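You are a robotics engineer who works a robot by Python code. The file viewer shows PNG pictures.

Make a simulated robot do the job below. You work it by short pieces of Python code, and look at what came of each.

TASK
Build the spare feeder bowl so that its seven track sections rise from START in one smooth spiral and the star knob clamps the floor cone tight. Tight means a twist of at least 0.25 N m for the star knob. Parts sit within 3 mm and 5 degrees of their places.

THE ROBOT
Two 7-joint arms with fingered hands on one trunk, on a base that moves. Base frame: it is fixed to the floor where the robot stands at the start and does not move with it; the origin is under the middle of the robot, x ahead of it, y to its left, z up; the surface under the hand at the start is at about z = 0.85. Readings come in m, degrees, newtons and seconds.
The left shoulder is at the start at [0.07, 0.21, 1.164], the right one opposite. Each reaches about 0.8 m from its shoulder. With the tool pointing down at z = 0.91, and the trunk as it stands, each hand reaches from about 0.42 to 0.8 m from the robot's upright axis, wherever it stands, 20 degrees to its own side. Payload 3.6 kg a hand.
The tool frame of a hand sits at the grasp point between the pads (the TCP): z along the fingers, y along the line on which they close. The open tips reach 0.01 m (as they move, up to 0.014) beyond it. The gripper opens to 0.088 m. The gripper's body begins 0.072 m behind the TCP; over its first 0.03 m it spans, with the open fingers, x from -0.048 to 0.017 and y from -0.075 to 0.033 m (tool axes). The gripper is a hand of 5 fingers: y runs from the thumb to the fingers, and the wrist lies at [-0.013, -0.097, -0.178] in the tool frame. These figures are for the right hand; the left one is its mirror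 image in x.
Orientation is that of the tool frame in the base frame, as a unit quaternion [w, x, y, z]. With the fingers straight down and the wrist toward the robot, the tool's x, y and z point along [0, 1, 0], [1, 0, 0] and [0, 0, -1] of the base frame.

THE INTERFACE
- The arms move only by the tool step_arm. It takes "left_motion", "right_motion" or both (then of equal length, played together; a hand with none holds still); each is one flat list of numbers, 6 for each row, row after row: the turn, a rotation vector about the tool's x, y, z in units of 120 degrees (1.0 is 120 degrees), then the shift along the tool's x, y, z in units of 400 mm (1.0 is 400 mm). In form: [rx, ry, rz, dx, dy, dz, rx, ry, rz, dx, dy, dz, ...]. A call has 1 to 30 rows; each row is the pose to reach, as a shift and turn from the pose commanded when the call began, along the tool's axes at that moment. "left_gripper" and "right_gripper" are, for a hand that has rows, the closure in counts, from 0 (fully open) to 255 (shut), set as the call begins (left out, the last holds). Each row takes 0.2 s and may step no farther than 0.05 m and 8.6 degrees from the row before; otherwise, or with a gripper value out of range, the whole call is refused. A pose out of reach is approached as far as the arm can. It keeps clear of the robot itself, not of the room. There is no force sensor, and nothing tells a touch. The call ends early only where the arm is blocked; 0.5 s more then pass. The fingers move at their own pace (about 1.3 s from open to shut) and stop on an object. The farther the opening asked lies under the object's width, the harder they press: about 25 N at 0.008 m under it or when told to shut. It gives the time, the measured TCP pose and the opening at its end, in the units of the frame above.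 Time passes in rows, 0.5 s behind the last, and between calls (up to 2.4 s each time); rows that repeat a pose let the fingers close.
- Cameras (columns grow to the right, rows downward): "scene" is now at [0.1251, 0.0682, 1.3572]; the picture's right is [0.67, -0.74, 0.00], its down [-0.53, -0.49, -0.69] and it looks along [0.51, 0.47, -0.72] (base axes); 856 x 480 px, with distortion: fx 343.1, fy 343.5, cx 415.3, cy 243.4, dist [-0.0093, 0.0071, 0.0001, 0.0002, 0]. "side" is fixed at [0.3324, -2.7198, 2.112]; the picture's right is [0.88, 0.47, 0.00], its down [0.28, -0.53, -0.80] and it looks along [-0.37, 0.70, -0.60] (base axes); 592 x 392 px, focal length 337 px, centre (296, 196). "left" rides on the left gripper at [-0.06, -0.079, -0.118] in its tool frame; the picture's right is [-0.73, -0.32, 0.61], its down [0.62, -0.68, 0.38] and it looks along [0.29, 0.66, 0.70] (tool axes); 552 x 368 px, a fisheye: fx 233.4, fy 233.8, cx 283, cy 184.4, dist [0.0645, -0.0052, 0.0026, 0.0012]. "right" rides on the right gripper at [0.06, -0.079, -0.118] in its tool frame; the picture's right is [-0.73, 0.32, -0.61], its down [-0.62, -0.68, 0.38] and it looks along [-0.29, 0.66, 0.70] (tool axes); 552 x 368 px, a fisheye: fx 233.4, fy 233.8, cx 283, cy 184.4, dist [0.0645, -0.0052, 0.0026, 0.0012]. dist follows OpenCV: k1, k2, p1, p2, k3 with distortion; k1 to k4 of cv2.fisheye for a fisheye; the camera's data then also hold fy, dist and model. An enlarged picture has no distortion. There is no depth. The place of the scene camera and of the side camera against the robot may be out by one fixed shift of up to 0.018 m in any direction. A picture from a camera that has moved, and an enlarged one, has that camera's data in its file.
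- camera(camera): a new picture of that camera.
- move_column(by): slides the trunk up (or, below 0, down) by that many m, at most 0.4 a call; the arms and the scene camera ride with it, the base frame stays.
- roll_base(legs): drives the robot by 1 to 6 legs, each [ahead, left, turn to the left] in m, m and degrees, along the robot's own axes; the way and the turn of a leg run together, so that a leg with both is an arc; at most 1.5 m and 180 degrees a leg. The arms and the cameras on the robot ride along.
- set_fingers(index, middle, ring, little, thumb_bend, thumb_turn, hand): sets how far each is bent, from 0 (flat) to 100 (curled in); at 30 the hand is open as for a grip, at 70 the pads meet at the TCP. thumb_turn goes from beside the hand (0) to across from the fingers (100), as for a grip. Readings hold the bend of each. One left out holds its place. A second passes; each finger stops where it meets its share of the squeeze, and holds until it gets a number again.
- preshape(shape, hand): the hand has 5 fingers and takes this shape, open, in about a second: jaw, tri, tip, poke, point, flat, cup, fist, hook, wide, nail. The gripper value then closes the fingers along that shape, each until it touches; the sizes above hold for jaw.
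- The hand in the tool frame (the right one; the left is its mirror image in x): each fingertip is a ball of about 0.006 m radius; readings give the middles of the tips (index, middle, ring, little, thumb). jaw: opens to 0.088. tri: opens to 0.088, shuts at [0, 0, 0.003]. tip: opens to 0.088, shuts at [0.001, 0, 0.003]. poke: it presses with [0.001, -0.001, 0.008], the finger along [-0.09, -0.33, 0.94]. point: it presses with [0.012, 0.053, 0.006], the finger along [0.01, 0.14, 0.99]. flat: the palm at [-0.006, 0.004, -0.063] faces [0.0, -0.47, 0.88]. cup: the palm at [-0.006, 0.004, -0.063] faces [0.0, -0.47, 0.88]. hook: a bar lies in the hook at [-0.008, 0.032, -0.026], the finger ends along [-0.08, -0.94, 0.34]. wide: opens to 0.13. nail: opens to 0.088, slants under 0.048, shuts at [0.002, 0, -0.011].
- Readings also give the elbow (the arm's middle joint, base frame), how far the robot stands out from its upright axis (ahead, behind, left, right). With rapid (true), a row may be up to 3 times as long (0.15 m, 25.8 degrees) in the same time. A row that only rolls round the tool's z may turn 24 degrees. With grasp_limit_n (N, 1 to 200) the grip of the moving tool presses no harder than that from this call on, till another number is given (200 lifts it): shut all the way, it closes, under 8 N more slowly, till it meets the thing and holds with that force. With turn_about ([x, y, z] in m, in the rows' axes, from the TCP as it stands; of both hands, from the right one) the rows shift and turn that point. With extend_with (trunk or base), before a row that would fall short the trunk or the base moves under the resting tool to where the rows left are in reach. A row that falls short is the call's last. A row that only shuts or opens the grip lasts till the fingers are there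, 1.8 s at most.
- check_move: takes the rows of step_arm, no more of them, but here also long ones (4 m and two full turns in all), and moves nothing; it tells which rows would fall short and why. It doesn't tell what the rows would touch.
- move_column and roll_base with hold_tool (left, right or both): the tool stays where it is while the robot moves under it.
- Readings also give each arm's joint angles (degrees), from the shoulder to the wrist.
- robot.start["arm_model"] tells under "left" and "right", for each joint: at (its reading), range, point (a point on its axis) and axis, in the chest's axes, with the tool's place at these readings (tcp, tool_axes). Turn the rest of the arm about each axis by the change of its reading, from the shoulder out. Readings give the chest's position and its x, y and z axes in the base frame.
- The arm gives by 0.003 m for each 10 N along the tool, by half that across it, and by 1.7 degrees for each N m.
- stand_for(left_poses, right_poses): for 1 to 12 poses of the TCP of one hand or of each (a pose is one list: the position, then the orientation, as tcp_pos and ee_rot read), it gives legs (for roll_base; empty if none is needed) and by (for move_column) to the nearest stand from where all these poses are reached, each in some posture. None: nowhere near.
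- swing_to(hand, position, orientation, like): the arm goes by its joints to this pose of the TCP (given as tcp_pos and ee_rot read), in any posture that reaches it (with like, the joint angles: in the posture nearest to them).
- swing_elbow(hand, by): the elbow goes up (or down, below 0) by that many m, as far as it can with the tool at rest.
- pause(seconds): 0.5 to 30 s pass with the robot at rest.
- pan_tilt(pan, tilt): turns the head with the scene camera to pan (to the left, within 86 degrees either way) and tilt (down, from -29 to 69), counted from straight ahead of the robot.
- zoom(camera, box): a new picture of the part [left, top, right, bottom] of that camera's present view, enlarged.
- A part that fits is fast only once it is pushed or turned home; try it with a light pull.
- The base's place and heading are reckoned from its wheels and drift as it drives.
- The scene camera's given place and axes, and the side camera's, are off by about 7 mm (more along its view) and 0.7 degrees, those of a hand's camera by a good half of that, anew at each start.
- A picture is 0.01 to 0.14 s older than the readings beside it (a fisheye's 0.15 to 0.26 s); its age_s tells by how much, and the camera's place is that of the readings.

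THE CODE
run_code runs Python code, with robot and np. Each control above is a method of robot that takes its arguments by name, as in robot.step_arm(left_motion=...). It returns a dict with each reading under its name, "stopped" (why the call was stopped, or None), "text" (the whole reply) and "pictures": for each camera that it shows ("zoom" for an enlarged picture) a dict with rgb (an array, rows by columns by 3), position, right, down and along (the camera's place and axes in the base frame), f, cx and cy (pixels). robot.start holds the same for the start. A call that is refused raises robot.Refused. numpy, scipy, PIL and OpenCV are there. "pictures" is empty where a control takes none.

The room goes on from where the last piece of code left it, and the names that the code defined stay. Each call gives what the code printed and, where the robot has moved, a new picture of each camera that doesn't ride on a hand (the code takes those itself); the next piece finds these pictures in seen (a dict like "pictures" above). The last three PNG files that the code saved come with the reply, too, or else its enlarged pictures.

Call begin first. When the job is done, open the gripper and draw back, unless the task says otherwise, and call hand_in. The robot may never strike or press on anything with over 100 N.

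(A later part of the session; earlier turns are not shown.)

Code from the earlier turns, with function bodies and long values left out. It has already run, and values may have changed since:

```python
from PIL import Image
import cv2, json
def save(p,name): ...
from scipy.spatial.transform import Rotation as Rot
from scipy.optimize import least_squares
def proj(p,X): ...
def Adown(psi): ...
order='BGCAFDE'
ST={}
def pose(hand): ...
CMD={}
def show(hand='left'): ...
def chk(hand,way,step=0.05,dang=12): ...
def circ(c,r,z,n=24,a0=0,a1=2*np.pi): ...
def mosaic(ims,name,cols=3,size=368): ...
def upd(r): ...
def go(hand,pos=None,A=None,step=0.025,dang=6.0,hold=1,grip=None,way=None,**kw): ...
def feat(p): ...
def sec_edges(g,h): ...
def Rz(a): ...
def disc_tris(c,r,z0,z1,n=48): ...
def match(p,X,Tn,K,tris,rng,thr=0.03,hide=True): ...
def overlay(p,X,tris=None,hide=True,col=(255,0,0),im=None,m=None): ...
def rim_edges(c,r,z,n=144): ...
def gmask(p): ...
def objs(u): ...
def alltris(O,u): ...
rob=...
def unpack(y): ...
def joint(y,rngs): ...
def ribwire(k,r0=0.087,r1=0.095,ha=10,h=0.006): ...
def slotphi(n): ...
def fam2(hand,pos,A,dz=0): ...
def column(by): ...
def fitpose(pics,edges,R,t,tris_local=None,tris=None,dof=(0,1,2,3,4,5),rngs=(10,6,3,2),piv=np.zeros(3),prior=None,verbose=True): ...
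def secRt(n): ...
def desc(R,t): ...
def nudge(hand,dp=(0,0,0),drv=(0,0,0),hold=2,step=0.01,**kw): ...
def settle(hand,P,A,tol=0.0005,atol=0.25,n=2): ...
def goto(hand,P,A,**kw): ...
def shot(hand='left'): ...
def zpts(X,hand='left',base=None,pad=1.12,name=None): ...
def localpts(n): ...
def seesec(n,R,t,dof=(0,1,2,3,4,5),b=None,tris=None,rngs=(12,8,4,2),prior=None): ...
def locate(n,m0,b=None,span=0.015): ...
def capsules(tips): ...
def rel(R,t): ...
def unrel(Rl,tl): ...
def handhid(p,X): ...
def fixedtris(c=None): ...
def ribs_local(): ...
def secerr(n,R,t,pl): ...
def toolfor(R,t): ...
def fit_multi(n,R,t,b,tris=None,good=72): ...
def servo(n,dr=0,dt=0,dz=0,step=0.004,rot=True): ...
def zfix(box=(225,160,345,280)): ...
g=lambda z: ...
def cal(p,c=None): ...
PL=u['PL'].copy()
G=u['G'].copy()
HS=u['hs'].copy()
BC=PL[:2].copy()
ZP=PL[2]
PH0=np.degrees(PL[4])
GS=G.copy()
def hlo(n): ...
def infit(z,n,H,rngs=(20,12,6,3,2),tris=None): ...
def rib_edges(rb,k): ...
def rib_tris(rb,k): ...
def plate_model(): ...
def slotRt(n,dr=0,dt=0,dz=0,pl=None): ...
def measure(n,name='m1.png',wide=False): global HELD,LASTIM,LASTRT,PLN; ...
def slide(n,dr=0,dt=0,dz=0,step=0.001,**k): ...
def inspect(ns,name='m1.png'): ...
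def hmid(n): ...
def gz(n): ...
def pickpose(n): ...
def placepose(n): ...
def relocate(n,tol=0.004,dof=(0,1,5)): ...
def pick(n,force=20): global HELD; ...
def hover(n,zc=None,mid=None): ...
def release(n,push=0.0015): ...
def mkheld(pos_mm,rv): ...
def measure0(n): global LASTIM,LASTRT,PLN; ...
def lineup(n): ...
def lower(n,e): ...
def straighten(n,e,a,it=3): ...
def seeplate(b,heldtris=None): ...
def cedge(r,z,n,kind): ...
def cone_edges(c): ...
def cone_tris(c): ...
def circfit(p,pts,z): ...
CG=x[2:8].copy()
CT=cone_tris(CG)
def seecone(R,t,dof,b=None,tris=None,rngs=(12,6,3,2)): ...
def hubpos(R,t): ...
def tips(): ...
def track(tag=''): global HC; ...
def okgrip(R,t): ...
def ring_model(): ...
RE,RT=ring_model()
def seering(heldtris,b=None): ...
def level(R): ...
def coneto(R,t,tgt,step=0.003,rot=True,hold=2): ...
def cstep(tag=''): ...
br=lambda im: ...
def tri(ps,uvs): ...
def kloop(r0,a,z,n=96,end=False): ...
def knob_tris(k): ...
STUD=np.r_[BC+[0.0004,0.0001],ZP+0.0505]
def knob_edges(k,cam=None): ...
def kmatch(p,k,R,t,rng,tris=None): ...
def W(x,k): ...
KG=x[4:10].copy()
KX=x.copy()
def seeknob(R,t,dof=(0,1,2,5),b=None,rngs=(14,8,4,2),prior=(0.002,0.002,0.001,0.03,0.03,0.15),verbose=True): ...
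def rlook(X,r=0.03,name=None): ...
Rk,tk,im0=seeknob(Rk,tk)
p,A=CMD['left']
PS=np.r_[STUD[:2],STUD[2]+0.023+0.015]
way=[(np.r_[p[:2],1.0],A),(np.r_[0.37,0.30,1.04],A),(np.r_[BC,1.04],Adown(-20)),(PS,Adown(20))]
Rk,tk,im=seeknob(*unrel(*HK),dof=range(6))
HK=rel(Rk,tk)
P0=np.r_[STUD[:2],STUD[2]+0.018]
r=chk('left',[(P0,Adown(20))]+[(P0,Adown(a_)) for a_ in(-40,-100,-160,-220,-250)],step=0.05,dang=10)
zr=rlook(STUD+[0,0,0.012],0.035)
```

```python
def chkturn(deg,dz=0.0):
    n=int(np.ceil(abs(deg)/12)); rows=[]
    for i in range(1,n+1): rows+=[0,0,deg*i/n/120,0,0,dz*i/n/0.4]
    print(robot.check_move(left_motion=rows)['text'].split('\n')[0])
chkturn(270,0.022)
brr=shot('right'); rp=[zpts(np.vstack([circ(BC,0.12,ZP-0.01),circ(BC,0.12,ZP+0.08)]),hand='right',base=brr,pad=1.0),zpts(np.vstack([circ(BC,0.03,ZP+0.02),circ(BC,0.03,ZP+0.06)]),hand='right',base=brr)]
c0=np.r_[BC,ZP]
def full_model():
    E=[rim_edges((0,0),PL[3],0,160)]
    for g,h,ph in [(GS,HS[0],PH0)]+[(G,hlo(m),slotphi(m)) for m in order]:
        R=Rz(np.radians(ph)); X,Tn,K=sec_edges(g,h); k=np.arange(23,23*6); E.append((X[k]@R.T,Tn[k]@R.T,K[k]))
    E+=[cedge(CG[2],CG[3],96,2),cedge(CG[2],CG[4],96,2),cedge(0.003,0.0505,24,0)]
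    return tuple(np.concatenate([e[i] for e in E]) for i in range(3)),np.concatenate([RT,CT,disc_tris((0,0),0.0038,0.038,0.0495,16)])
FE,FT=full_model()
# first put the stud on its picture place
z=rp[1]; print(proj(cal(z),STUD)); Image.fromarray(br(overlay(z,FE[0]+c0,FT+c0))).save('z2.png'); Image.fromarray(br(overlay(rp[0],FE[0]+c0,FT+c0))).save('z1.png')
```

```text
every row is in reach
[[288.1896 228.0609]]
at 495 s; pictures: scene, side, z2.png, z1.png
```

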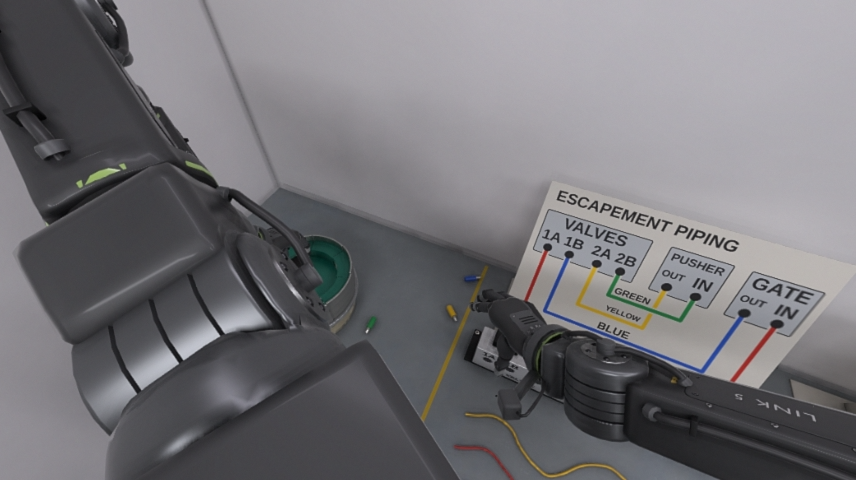

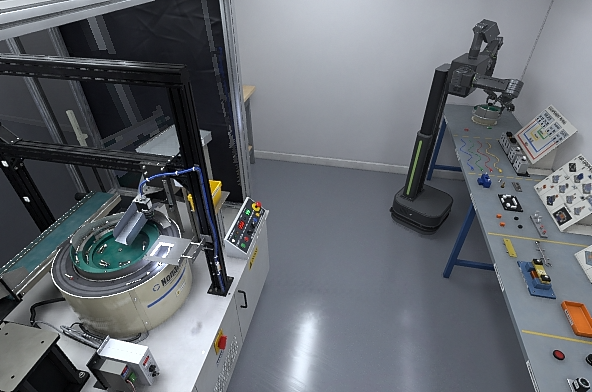

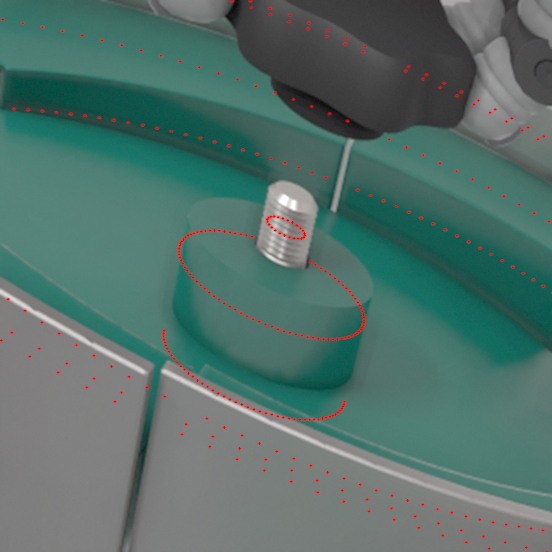

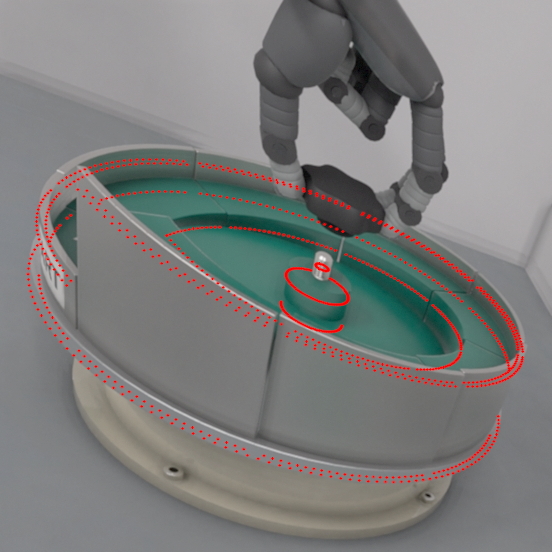

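```python
Rr,tr=fitpose(rp,FE,np.eye(3),c0+[0.001,0,0.0055],FT,None,rngs=(12,6,3,2),prior=[0.004]*3+[0.005]*3); print((tr-c0)*1000,np.degrees(Rot.from_matrix(Rr).as_rotvec()))
def freeze(p,R,t):
    """plain camera whose world is the nominal bowl frame"""
    q=dict(cal(p)); q.pop('hand',None)
    q['position']=R.T@(q['position']-t)+c0
    for k in('right','down','along'): q[k]=R.T@q[k]
    q['feat']=feat(p); return q
RREG=(Rr,tr)
HE=tuple(np.concatenate([e[i] for e in(cedge(CG[2],CG[3],96,2),cedge(CG[2],CG[4],96,2))]) for i in range(3))
KH=np.array([0.011,0.0222])
def knob_all(R,t):
    return np.concatenate([knob_tris(KG),disc_tris((0,0),KH[0],-KH[1],-KG[4]+0.0001,32)])@R.T+t
def rview(Rk,tk):
    global RREG
    b=shot('right'); z=zpts(np.vstack([circ(BC,0.03,ZP+0.022),circ(BC,0.03,max(tk[2]+0.008,ZP+0.06))]),hand='right',base=b,pad=1.05)
    R,t=fitpose([z],FE,*RREG,FT,knob_all(Rk,tk)+(RREG[1]-c0),dof=(0,1,2),rngs=(10,5,2),prior=[0.0005]*3+[1]*3,verbose=False)
    return freeze(z,R,t)
def both(Rk,tk,fithub=False,name='m1.png'):
    b=shot(); cL,_=seering(np.concatenate([knob_all(Rk,tk),CT+c0]),b)
    zl=zpts(np.vstack([circ((0,0),0.026,0.002),circ((0,0),0.026,-0.02)])@Rk.T+tk,base=b,pad=1.05); zl['usegreen']=False
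    ql=freeze(zl,np.eye(3),cL); qr=rview(Rk,tk); E=knob_edges(KG); R0,t0=Rk,tk-(cL-c0); x=np.r_[np.zeros(6),KH]
    mk=lambda x:(R0@Rot.from_rotvec(x[3:6]).as_matrix(),t0+x[:3])
    for rng in(14,8,4,2):
        R,t=mk(x); m1=kmatch(zl,KG,R,t+(cL-c0),rng); m2=kmatch(qr,KG,R,t,rng)
        Hb=cedge(x[6],-x[7],72,0); m3=match(qr,Hb[0]@R.T+t,Hb[1]@R.T,Hb[2],np.concatenate([knob_all(R,t),FT+c0]),rng,thr=0.08)
        def rs(x):
            R,t=mk(x); o=[((proj(q,X[m[0]]@R.T+t)-m[1])*m[2]).sum(1)*m[3] for q,X,m in((ql,E[0],m1),(qr,E[0],m2),(qr,cedge(x[6],-x[7],72,0)[0],m3)) if len(m[0])]
            return np.concatenate(o)
        x=least_squares(lambda x:np.r_[rob(rs(x),max(1,rng/4))*0.5,x[:3]/0.003,x[3:6]/[0.05,0.05,0.2],(x[6:]-KH)/(0.002 if fithub else 1e-6)],x,x_scale=0.001).x
    R,t=mk(x)
    if fithub: KH[:]=x[6:]; print('hub',KH)
    end=t+R@[0,0,-KH[1]]; print('knob end - stud top mm',np.round((end-np.r_[BC,ZP+0.0505])*1000,2),'tilt',np.round(np.degrees(R[:2,2]),1),'yaw %.1f'%np.degrees(np.arctan2(R[1,0],R[0,0])),'n',len(m1[0]),len(m2[0]),len(m3[0]),'med %.2f'%np.median(np.abs(rs(x))))
    st=np.vstack([circ(BC,0.004,ZP+0.0386,16),circ(BC,0.003,ZP+0.0505,16)])
    i1=overlay(ql,E[0][m1[0]]@R.T+t); i1=overlay(ql,np.vstack([st,HE[0][::3]+c0]),knob_all(R,t),im=i1,col=(0,0,255))
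    i2=overlay(qr,np.vstack([E[0][m2[0]],cedge(KH[0],-KH[1],72,0)[0][m3[0]]])@R.T+t); i2=overlay(qr,np.vstack([st,HE[0][::3]+c0]),np.concatenate([knob_all(R,t),CT+c0]),im=i2,col=(0,0,255))
    if name: mosaic([br(i1),br(i2)],name,2,552)
    return R,t+(cL-c0),end-np.r_[BC,ZP+0.0505]
Rk,tk,dk=both(Rk,tk,True); HK=rel(Rk,tk)
```

```text
fit n 1057 med px 0.63 inl 0.70 sd(mm,mrad) [0.03 0.19 0.1  0.34 0.53 3.53]
[0.1258 3.4273 5.67  ] [0.53   0.3334 0.9125]
  ring offset mm [-0.1   0.34 -0.21] pics 7
hub [0.011  0.0222]
knob end - stud top mm [ 1.42 -1.68 18.35] tilt [ 0.3 -1.1] yaw -66.9 n 67 127 0 med 0.60
at 495 s; pictures: m1.png
```

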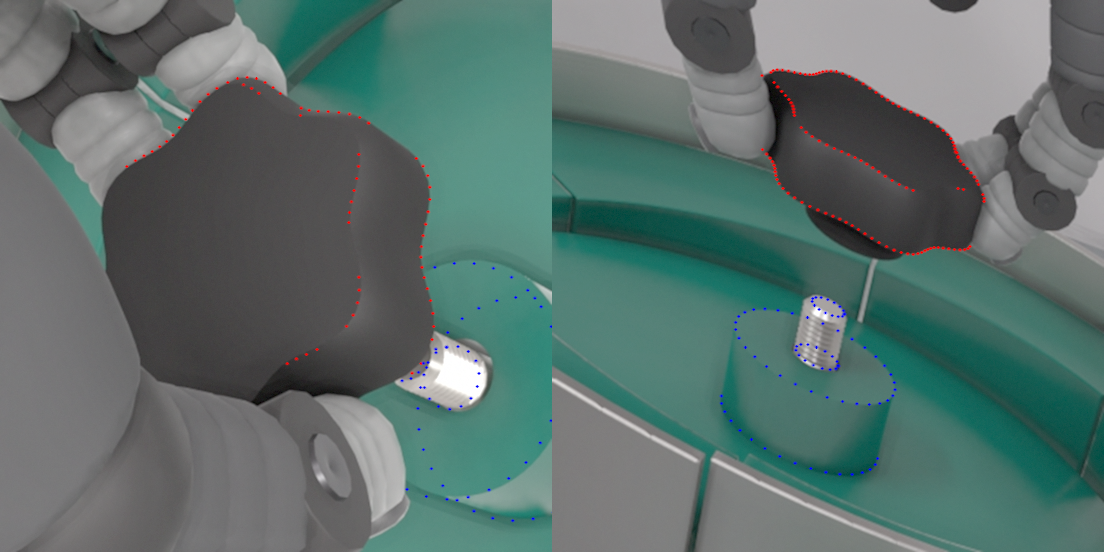

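```python
import inspect as _ins
show('left')
print(Rk,tk,KG,KH,STUD)
```

```text
left pos [0.4888 0.4548 1.0048] yaw 20.04 err mm [ 0.4 -0.1  1.6] rot err [ 0.35 -0.1   0.04] w 0.0317 q [13.9, 112.4, -101.4, 116.7, 127.1, 37.3, -10.3] elb uvz [0.4819 0.3065 1.4783] chest z 1.3894
[[ 0.3922  0.9199  0.0051]
 [-0.9197  0.3922 -0.0197]
 [-0.0201  0.003   0.9998]] [0.4895 0.453  1.0055] [0.0171 0.0015 1.0862 0.0021 0.0124 1.0724] [0.011  0.0222] [0.4884 0.4549 0.9652]
at 495 s; pictures: none, as the robot has not moved
```

```python
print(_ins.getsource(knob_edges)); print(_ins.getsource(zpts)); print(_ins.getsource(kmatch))
T0,A0=pose('left')
nudge('left',(-0.0016,0.0017,-0.009),step=0.003,hold=3)
T1,A1=pose('left'); print((T1-T0)*1000)
Rk,tk=A1@A0.T@Rk, T1+A1@A0.T@(tk-T0)
Rk,tk,e=both(Rk,tk)
z=rlook(STUD+[0,0,0.008],0.03); save(br(z['rgb']),'m2.png')
```

```text
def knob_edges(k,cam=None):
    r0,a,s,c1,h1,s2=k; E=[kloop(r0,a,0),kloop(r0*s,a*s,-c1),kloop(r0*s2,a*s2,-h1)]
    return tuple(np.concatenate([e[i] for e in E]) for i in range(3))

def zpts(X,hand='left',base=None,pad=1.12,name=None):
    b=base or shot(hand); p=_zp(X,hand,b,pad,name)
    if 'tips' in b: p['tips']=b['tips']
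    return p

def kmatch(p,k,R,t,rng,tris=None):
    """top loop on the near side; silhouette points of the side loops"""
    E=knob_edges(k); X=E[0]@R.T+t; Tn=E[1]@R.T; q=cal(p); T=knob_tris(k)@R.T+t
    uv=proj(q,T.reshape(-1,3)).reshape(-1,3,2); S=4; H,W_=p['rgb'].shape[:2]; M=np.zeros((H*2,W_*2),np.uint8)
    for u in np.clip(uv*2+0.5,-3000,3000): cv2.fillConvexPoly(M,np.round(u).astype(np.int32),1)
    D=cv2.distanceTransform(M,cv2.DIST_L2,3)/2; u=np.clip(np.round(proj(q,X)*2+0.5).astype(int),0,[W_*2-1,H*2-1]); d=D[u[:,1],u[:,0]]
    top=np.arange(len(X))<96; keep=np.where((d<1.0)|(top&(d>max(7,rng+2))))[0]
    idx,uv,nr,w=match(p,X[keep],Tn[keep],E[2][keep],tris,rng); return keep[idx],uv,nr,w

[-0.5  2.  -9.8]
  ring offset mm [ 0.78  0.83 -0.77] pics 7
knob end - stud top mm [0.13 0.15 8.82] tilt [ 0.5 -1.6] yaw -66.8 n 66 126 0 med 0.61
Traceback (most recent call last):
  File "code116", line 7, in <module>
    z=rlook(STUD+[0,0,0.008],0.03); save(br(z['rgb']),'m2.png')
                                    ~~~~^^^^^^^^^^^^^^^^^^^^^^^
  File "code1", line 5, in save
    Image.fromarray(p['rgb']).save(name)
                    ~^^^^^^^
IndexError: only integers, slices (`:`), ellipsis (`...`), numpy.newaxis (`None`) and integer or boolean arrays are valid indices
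at 496 s; pictures: scene, side, m1.png
```

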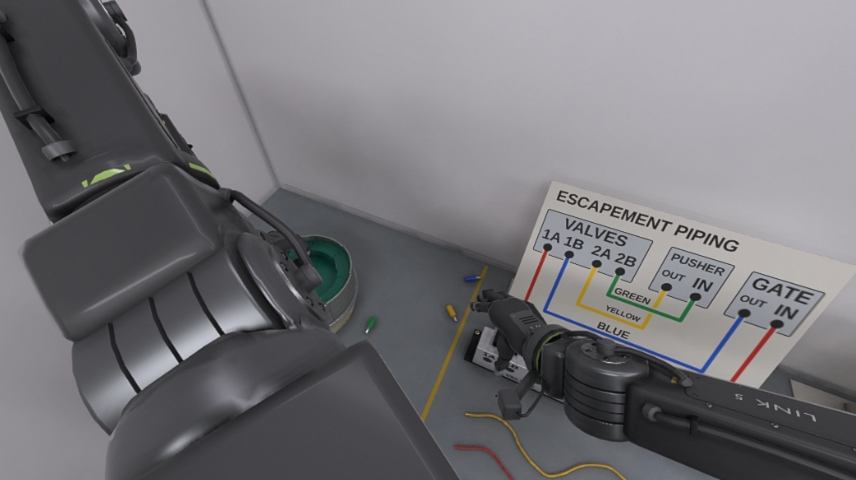

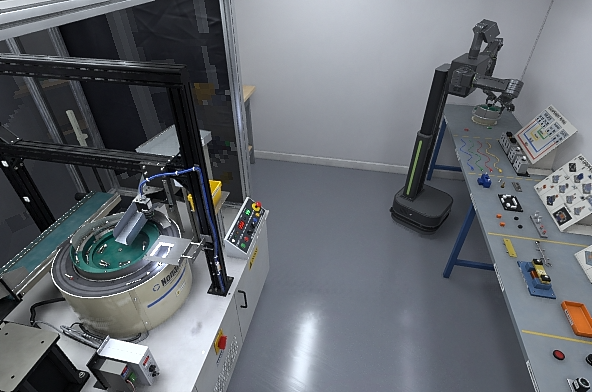

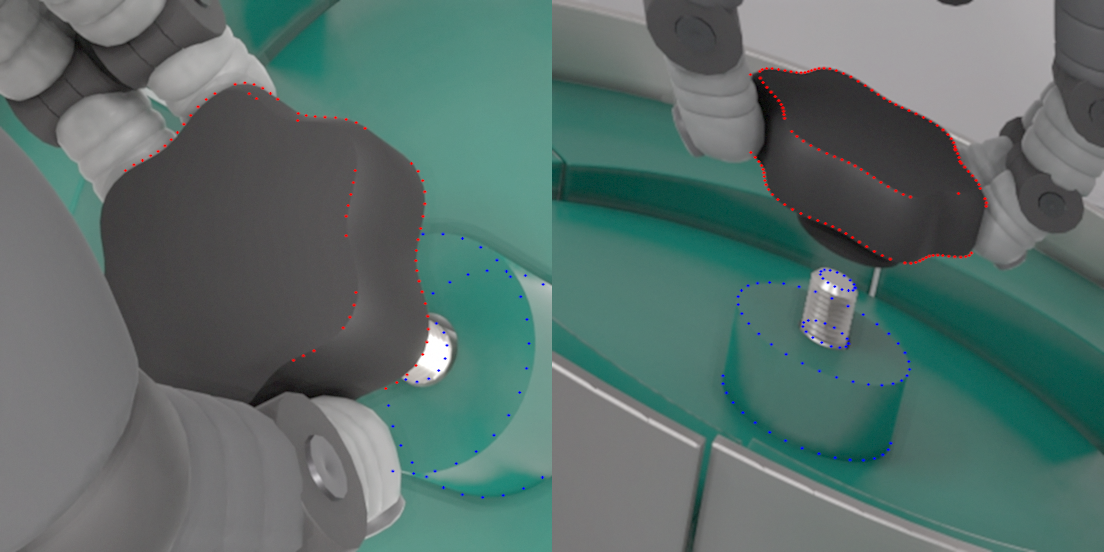

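```python
qr=rview(Rk,tk); print(qr['position'],qr['right'],qr['down'],qr['along'],qr['f'],qr['rgb'].shape)
im=np.array(br(qr['rgb'])) if not isinstance(br(qr['rgb']),np.ndarray) else br(qr['rgb'])
g=(255*(qr['rgb']/255.)**0.55).astype(np.uint8)
S=4; x0,y0=200,150; crop=cv2.resize(g[y0:y0+220,x0:x0+220],None,fx=S,fy=S,interpolation=cv2.INTER_CUBIC)
def dots(X,col):
    for u in proj(qr,X): cv2.circle(crop,(int(round((u[0]-x0+0.5)*S)),int(round((u[1]-y0+0.5)*S))),1,col,-1)
dots(circ((0,0),0.011,-0.0222,48)@Rk.T+tk,(255,0,0))
dots(circ((0,0),0.011,-0.025,48)@Rk.T+tk,(255,255,0))
dots(circ(BC,0.004,ZP+0.0386,24),(0,0,255)); dots(circ(BC,0.004,ZP+0.0495,24),(0,0,255))
Image.fromarray(crop).save('m2.png'); print(g.shape)
```

```text
[0.479  0.0063 1.1937] [ 0.78   -0.2618  0.5684] [ 0.1595 -0.7951 -0.5851] [ 0.6051  0.547  -0.5785] 1932.9 (552, 552, 3)
(552, 552, 3)
at 496 s; pictures: m2.png
```

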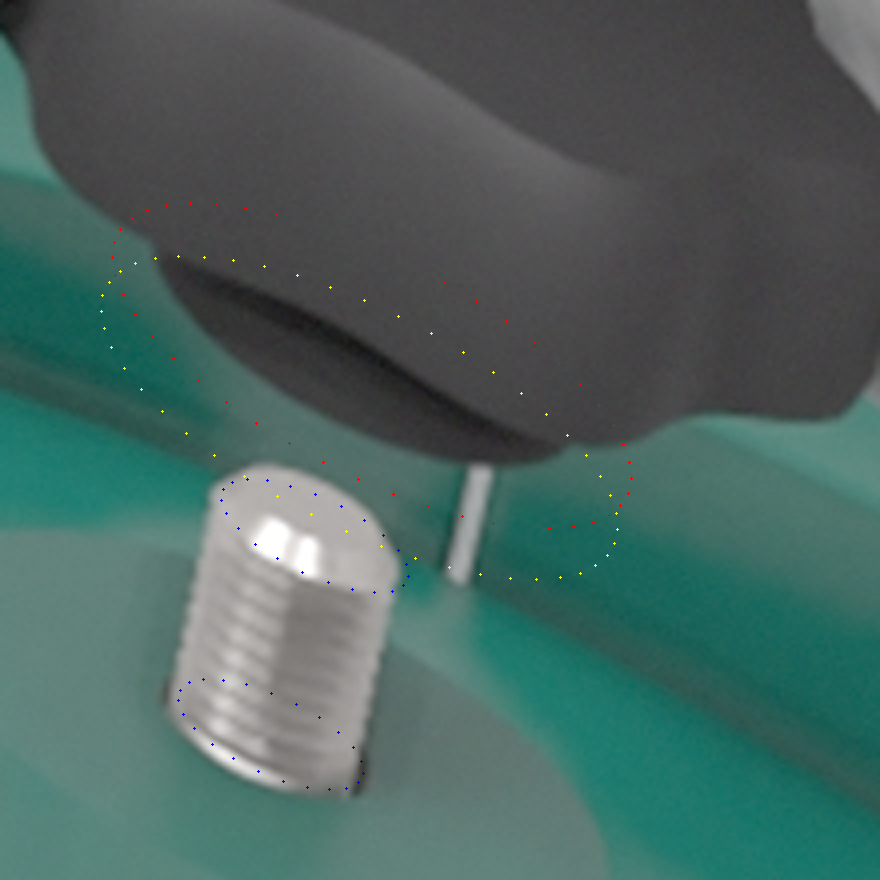

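```python
KH[:]=[0.009,0.0208]
Rk,tk,e=both(Rk,tk,fithub=True)
qr=rview(Rk,tk)
g=(255*(qr['rgb']/255.)**0.55).astype(np.uint8)
crop=cv2.resize(g[y0:y0+220,x0:x0+220],None,fx=S,fy=S,interpolation=cv2.INTER_CUBIC)
dots(circ((0,0),KH[0],-KH[1],48)@Rk.T+tk,(255,0,0))
B2=np.array(BC)+[-0.0004,0]
dots(circ(B2,0.004,ZP+0.0386,24),(0,0,255)); dots(circ(B2,0.004,ZP+0.0495,24),(0,0,255));dots(circ(B2,0.003,ZP+0.0505,24),(0,0,255))
Image.fromarray(crop).save('m2.png')
```

```text
  ring offset mm [ 0.78  0.83 -0.77] pics 7
hub [0.0087 0.0215]
knob end - stud top mm [0.24 0.18 9.57] tilt [ 0.3 -1.8] yaw -67.0 n 62 129 33 med 0.44
at 496 s; pictures: m1.png, m2.png
```

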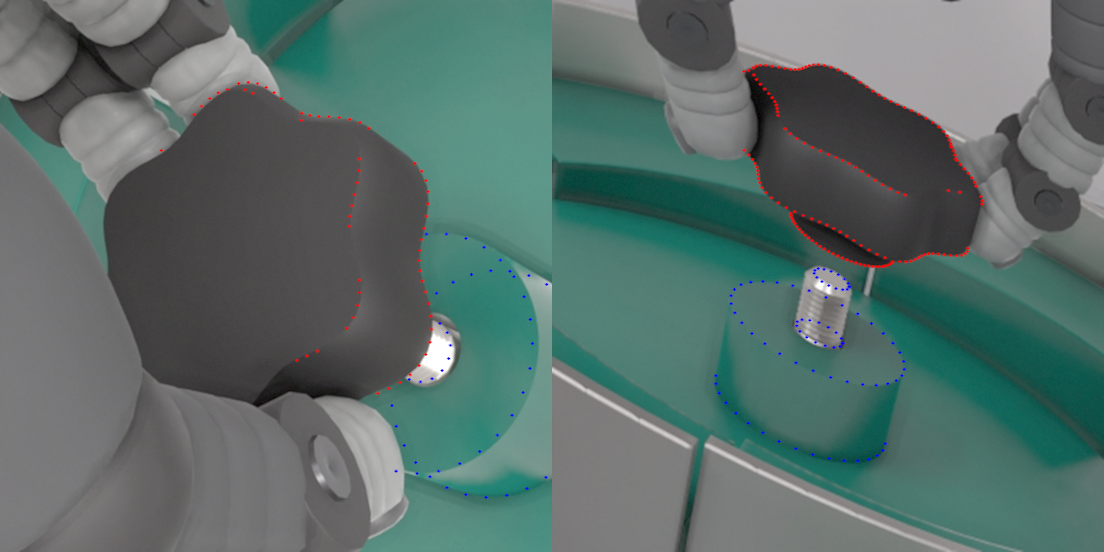

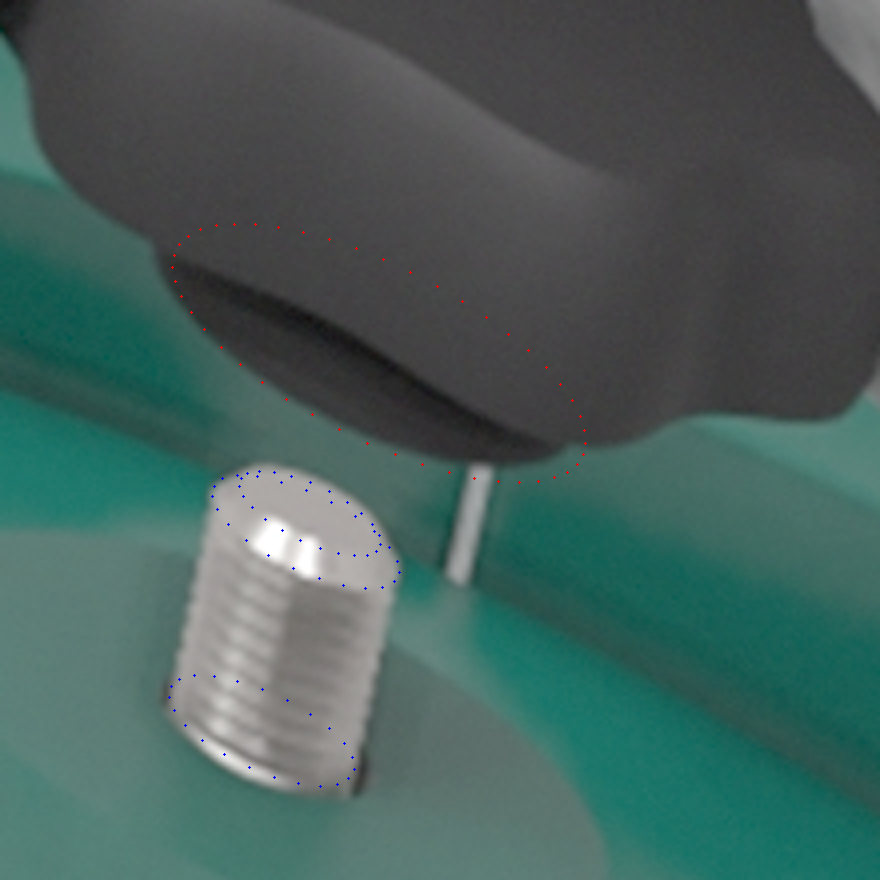

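```python
def carry(fn):
    global Rk,tk
    T0,A0=pose('left'); fn(); T1,A1=pose('left'); Rk,tk=A1@A0.T@Rk, T1+A1@A0.T@(tk-T0); print('moved mm',np.round((T1-T0)*1000,1))
end=tk+Rk@[0,0,-KH[1]]
dR=Rot.from_rotvec(np.radians([-1.3,-0.4,0])).as_matrix(); print(np.degrees((dR@Rk)[:2,2]))
p,Ac=CMD['left']; T,Am=pose('left')
Tn=end+dR@(T-end)+np.array([-0.0002,-0.0002,-0.0072])
carry(lambda:go('left',p+(Tn-T),dR@Ac,step=0.002,dang=1,hold=3))
Rk,tk,e=both(Rk,tk); show('left')
```

```text
[-0.0563 -0.4835]
moved mm [ 0.1  1.  -7. ]
  ring offset mm [ 0.67  0.87 -0.56] pics 7
knob end - stud top mm [0.71 0.87 2.48] tilt [-0.2 -1.1] yaw -67.3 n 47 108 28 med 0.42
left pos [0.4884 0.4578 0.988 ] yaw 19.79 err mm [1.9 0.9 1.1] rot err [ 0.31 -0.02 -0.21] w 0.0316 q [14.4, 109.3, -103.0, 113.2, 123.9, 37.7, -6.5] elb uvz [0.4857 0.3075 1.4604] chest z 1.3894
at 498 s; pictures: scene, side, m1.png
```

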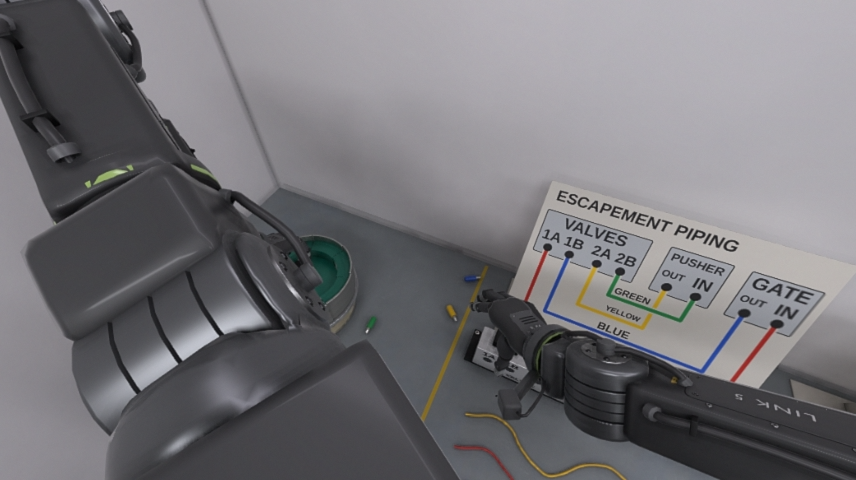

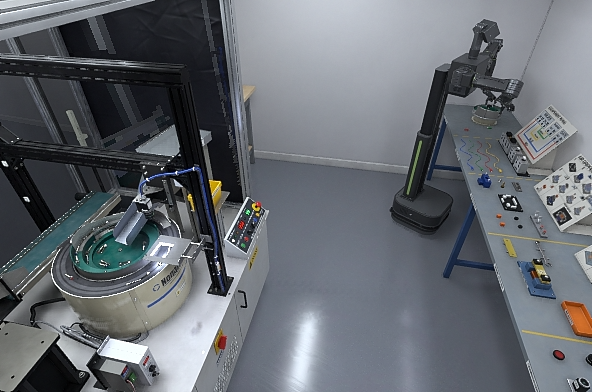

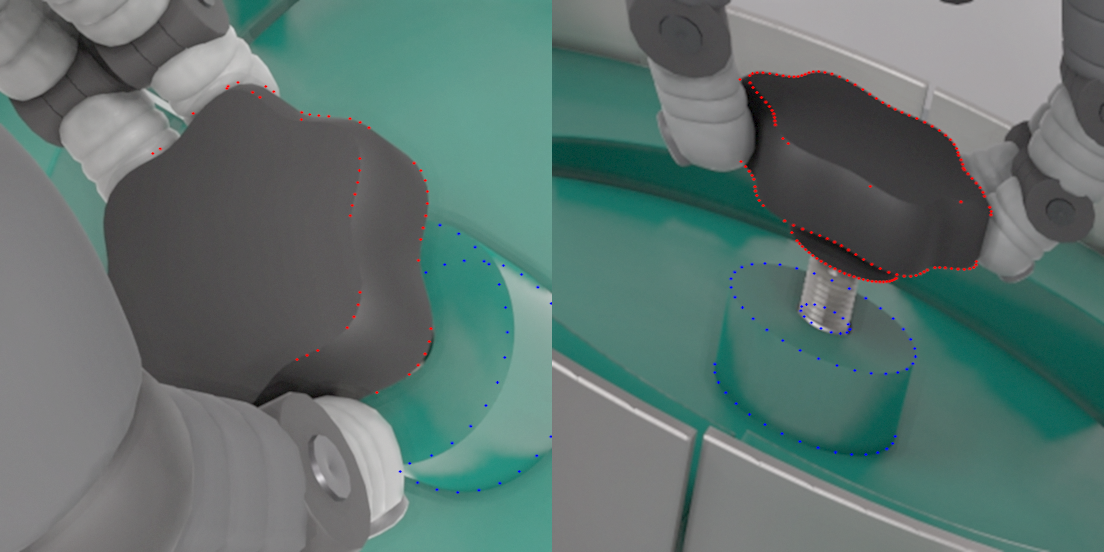

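```python
carry(lambda:nudge('left',(-0.0008,-0.0008,-0.0015),step=0.001,hold=3))
Rk,tk,e=both(Rk,tk,name=None); show('left')
carry(lambda:nudge('left',(-np.clip(e[0]+0.0002,-0.001,0.001)*0.7,-np.clip(e[1],-0.001,0.001)*0.7,-0.003),step=0.001,hold=3))
Rk,tk,e=both(Rk,tk); show('left')
```

```text
moved mm [-1.5 -0.3 -0.9]
  ring offset mm [0.24 0.97 0.03] pics 7
knob end - stud top mm [-0.38 -0.27  0.89] tilt [0.  2.4] yaw -67.8 n 76 116 34 med 0.42
left pos [0.4869 0.4575 0.9871] yaw 19.79 err mm [1.2 1.4 1.7] rot err [ 0.31 -0.02 -0.21] w 0.0324 q [14.4, 108.9, -103.2, 113.0, 123.9, 38.0, -6.4] elb uvz [0.487  0.3052 1.4592] chest z 1.3894
moved mm [-0.5 -0.1 -3.8]
  ring offset mm [ 0.41  0.6  -0.84] pics 7
knob end - stud top mm [-0.75 -0.07 -1.95] tilt [-0.6  1.3] yaw -67.6 n 50 113 38 med 0.41
left pos [0.4864 0.4574 0.9833] yaw 19.79 err mm [0.6 1.1 0.9] rot err [ 0.31 -0.02 -0.21] w 0.0319 q [14.3, 108.4, -103.4, 112.6, 123.8, 38.3, -6.4] elb uvz [0.4904 0.3064 1.455 ] chest z 1.3894
at 502 s; pictures: scene, side, m1.png
```

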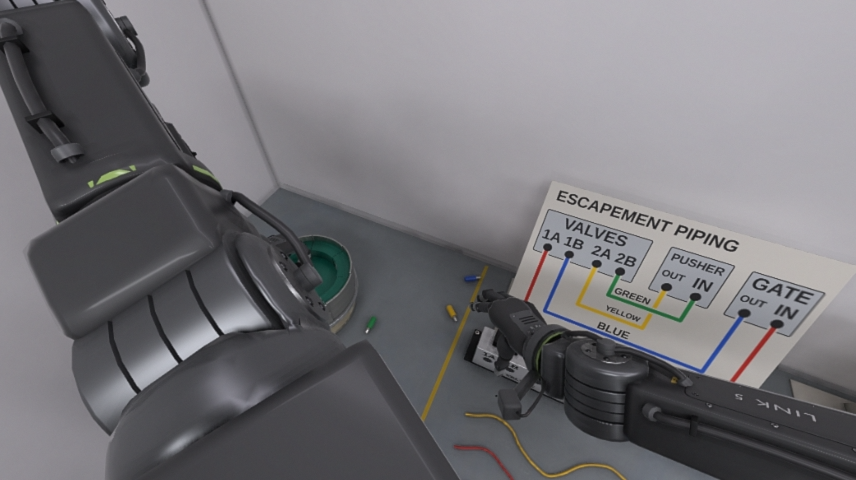

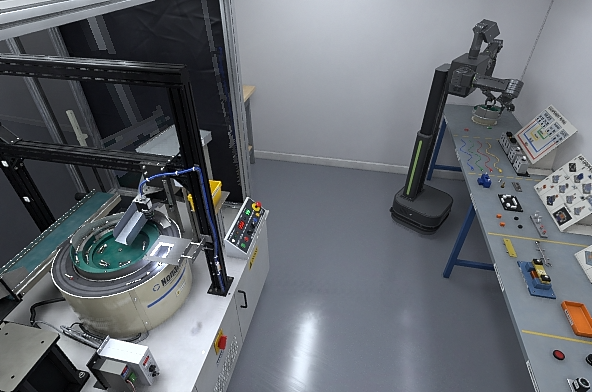

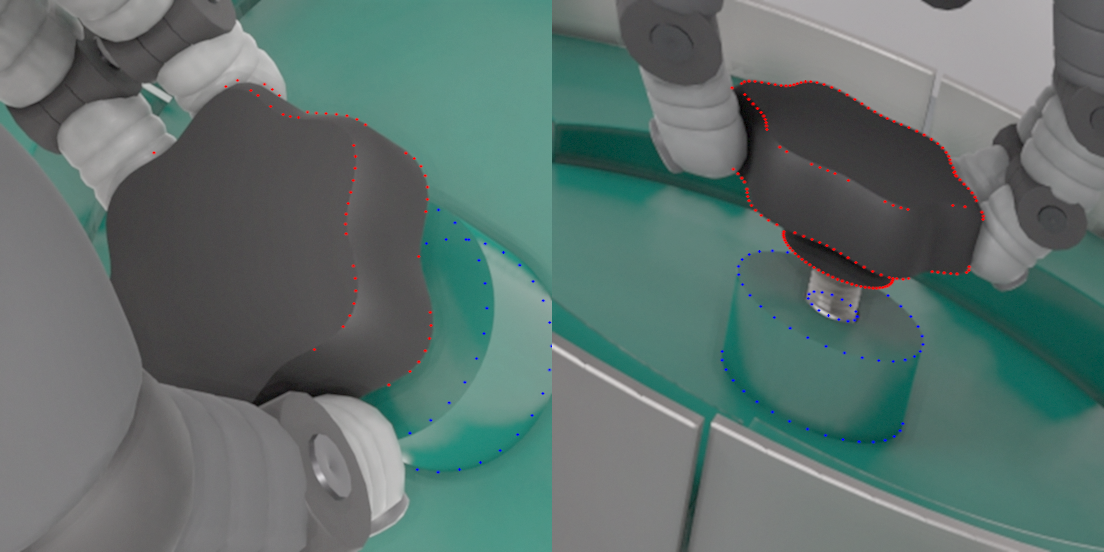

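```python
carry(lambda:nudge('left',(0.0003,-0.0003,-0.002),step=0.001,hold=3))
Rk,tk,e=both(Rk,tk); show('left')
T,Am=pose('left'); print('in hand',np.round(Am.T@(tk-T)*1000,1))
```

```text
moved mm [ 0.1 -0.7 -2. ]
  ring offset mm [-0.02  1.17 -0.86] pics 7
knob end - stud top mm [-0.39 -1.63 -3.5 ] tilt [-0.3  1.2] yaw -67.6 n 41 122 37 med 0.41
left pos [0.4865 0.4567 0.9813] yaw 19.79 err mm [0.4 0.7 0.9] rot err [ 0.31 -0.02 -0.21] w 0.0315 q [14.3, 108.0, -103.3, 112.6, 124.3, 38.5, -6.8] elb uvz [0.4881 0.3079 1.4567] chest z 1.3894
in hand [-2.2  0.3 -1. ]
at 503 s; pictures: scene, side, m1.png
```

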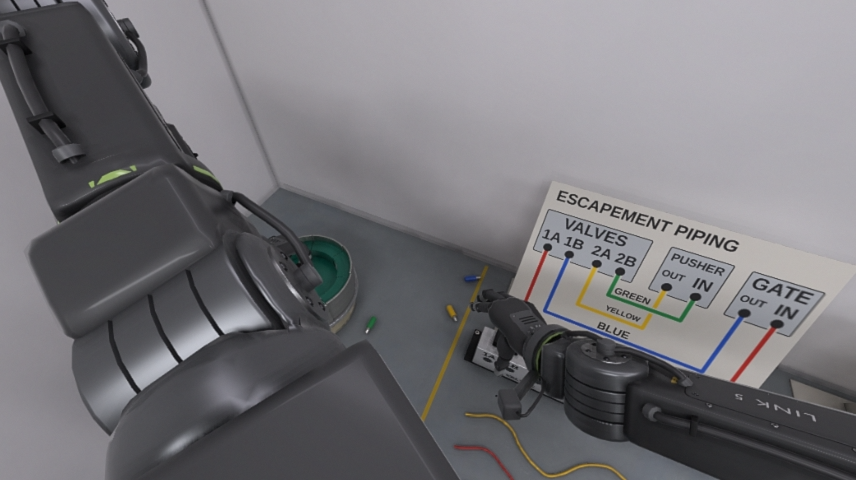

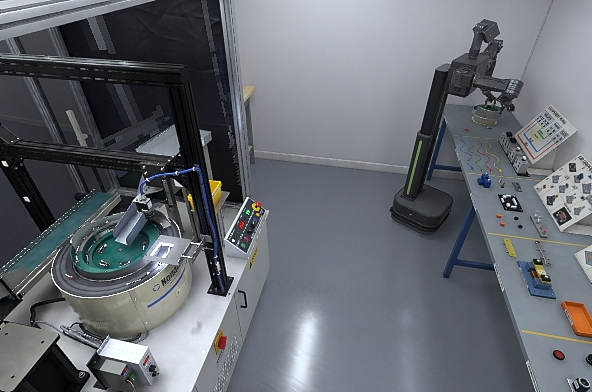

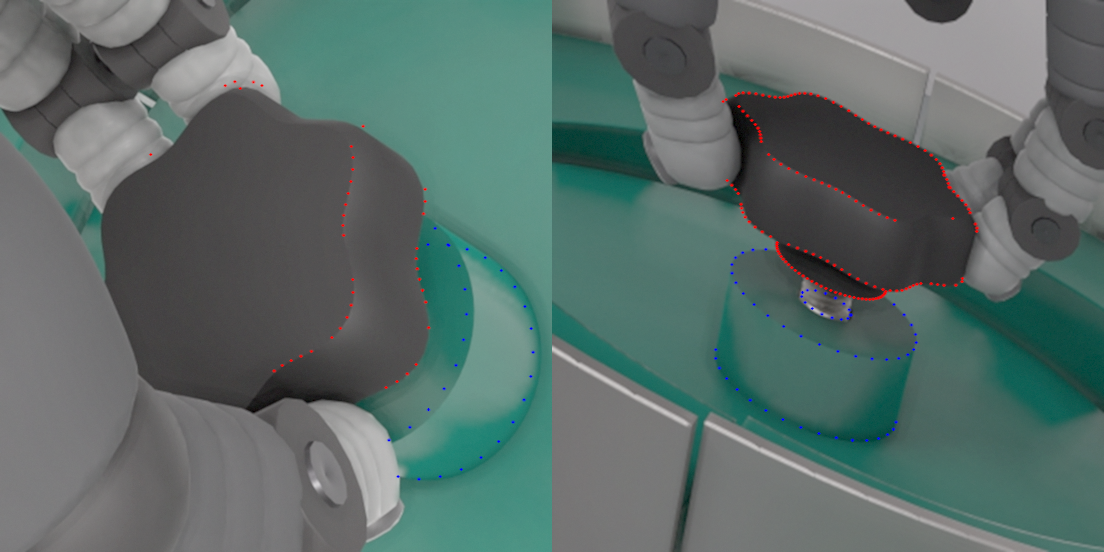

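```python
R_,t_,im_=seeknob(Rk,tk,dof=(0,1,2,3,4,5))
carry(lambda:nudge('left',(0.0002,0.0003,-0.0015),step=0.001,hold=3))
R_,t_,im_=seeknob(Rk,tk,dof=(0,1,2,3,4,5))
Rk,tk,e=both(Rk,tk); show('left')
```

```text
knob top [0.4875 0.4554 0.9812] yaw -66.3 tilt [0.7 1.2] in hand [-1.6  0.5  0.1] n 76 med 0.28
moved mm [ 0.6  0.7 -0.4]
knob top [0.4881 0.456  0.981 ] yaw -66.0 tilt [0.7 1.6] in hand [-1.6  0.5 -0. ] n 74 med 0.28
  ring offset mm [ 0.75  1.02 -0.52] pics 7
knob end - stud top mm [-0.57 -0.79 -4.53] tilt [-0.2  1.6] yaw -67.1 n 45 124 34 med 0.42
left pos [0.4871 0.4574 0.9809] yaw 19.79 err mm [0.8 1.1 2. ] rot err [ 0.31 -0.02 -0.21] w 0.0315 q [14.3, 107.8, -103.4, 112.3, 124.1, 38.5, -6.6] elb uvz [0.4878 0.3057 1.4515] chest z 1.3894
at 504 s; pictures: scene, side, m1.png
```

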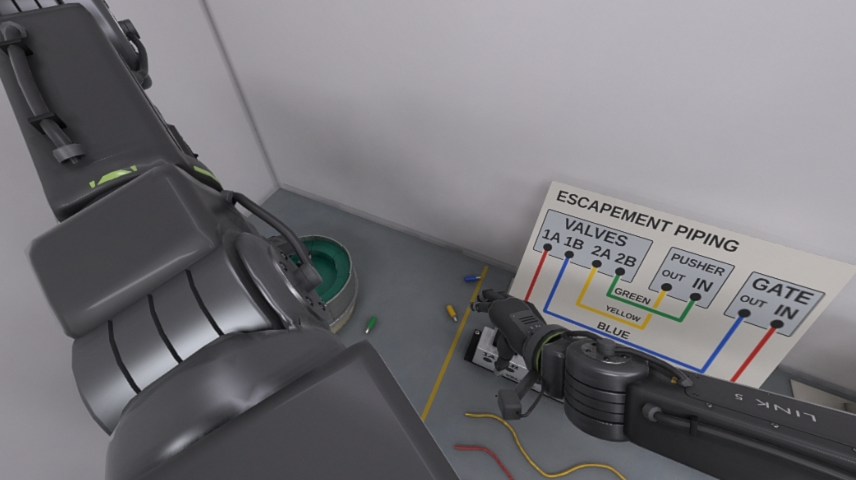

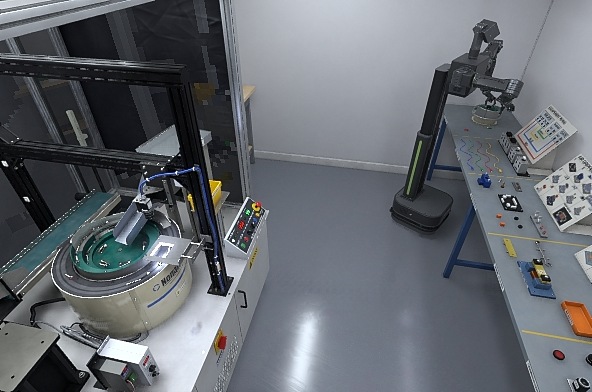

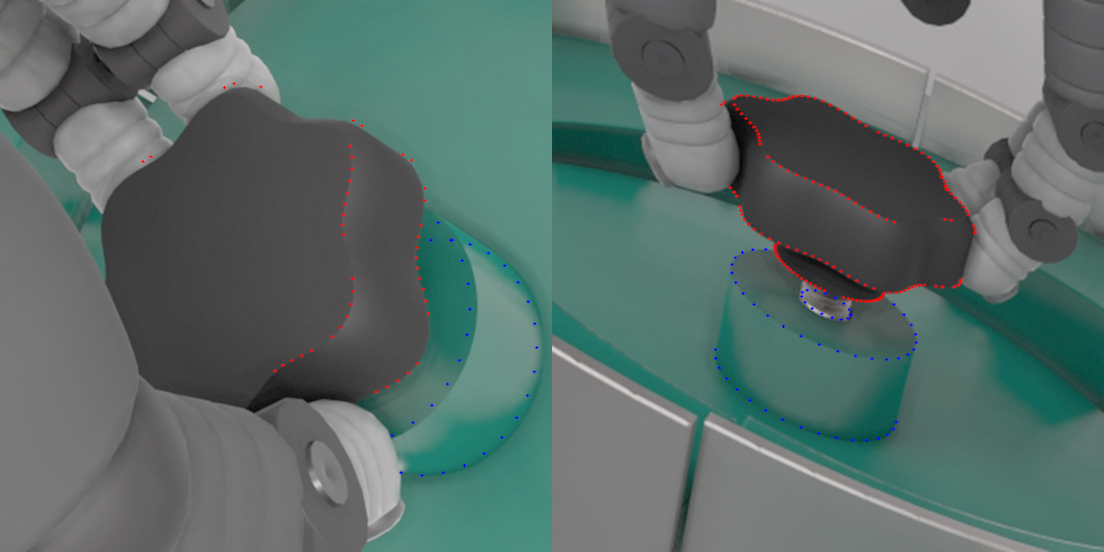

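```python
KIN=np.array([-0.0016,0.0005,0.0])
PSI=20.0
def turn(deg,dz=0.0,dxy=(0,0),dang=10,hold=2,**kw):
    """clockwise (seen from above) about the vertical through the knob axis"""
    global PSI
    p,A=CMD['left']; c=p+A@KIN; n=max(1,int(np.ceil(abs(deg)/dang))); rows=[]
    way=[]
    for i in range(1,n+1):
        f=i/n; R=Rz(np.radians(-deg*f)); way.append((c+R@(p-c)+np.r_[np.array(dxy)*f,dz*f],R@A))
    r=go('left',way=way,step=0.02,dang=dang+0.5,hold=hold,**kw); PSI-=deg; return r
carry(lambda:turn(60,-0.0003,dang=6))
R_,t_,im_=seeknob(Rk,tk,dof=(0,1,2,3,4,5))
Rk,tk,e=both(Rk,tk); show('left')
```

```text
moved mm [ 1.8 -0.1 -2. ]
knob top [0.4885 0.4558 0.9786] yaw -125.4 tilt [0.7 0.1] in hand [-1.4  0.6  0.4] n 67 med 0.20
  ring offset mm [ 0.15  0.7  -0.81] pics 7
knob end - stud top mm [-0.37  0.5  -6.86] tilt [ 0.8 -0.4] yaw -125.4 n 65 93 33 med 0.35
left pos [0.4889 0.4573 0.9789] yaw -40.10 err mm [0.9 0.8 0.3] rot err [-0.06 -0.03 -0.1 ] w 0.0306 q [4.5, 104.0, -93.6, 90.2, 46.7, 44.3, 19.8] elb uvz [0.5067 0.3022 1.4351] chest z 1.3902
at 507 s; pictures: scene, side, m1.png
```

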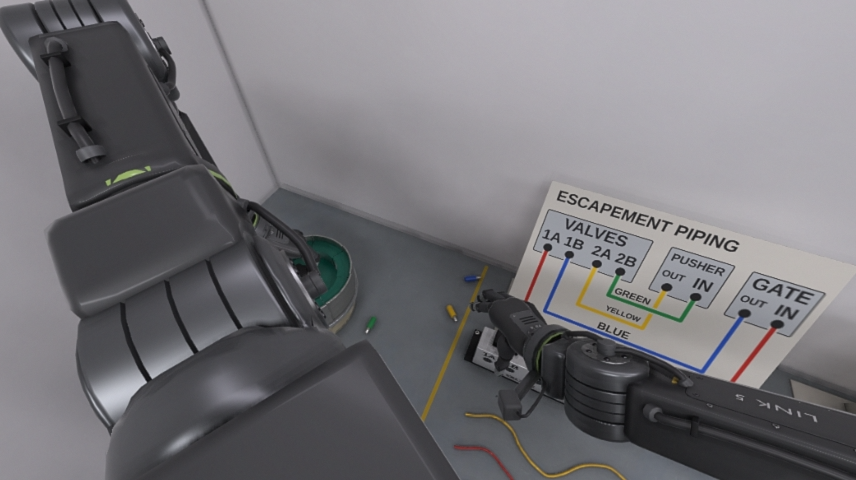

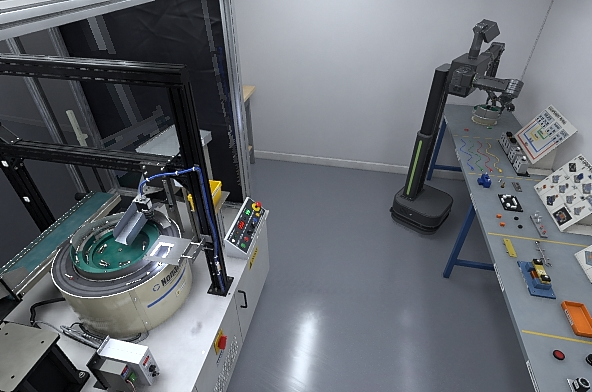

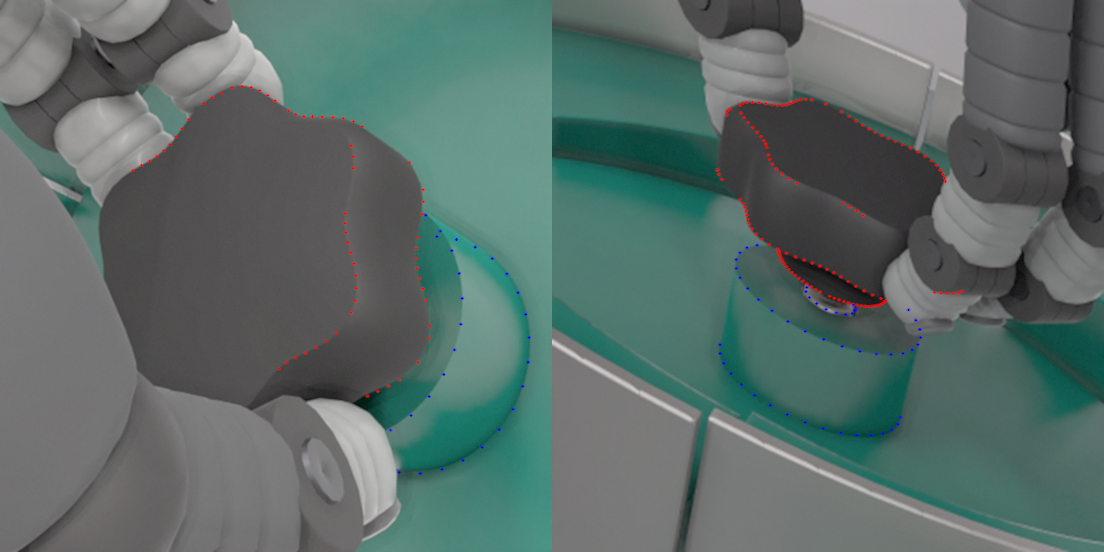

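```python
carry(lambda:nudge('left',(0,0,-0.0015),step=0.001,hold=3))
R_,t_,im_=seeknob(Rk,tk,dof=(0,1,2,3,4,5))
Rk,tk,e=both(Rk,tk); show('left')
```

```text
moved mm [-0.2 -1.   0.1]
knob top [0.4882 0.4546 0.9791] yaw -125.4 tilt [ 0.5 -0. ] in hand [-1.6  0.8 -0.1] n 69 med 0.18
  ring offset mm [ 0.28  0.05 -0.41] pics 7
knob end - stud top mm [-0.37 -0.01 -6.66] tilt [ 0.2 -0.5] yaw -125.4 n 68 89 34 med 0.39
left pos [0.4887 0.4563 0.979 ] yaw -40.05 err mm [ 0.7 -0.2  1.9] rot err [ 0.1  -0.08 -0.05] w 0.0315 q [4.5, 103.8, -93.6, 89.9, 46.7, 44.4, 19.9] elb uvz [0.5065 0.2997 1.4326] chest z 1.389
at 508 s; pictures: scene, side, m1.png
```

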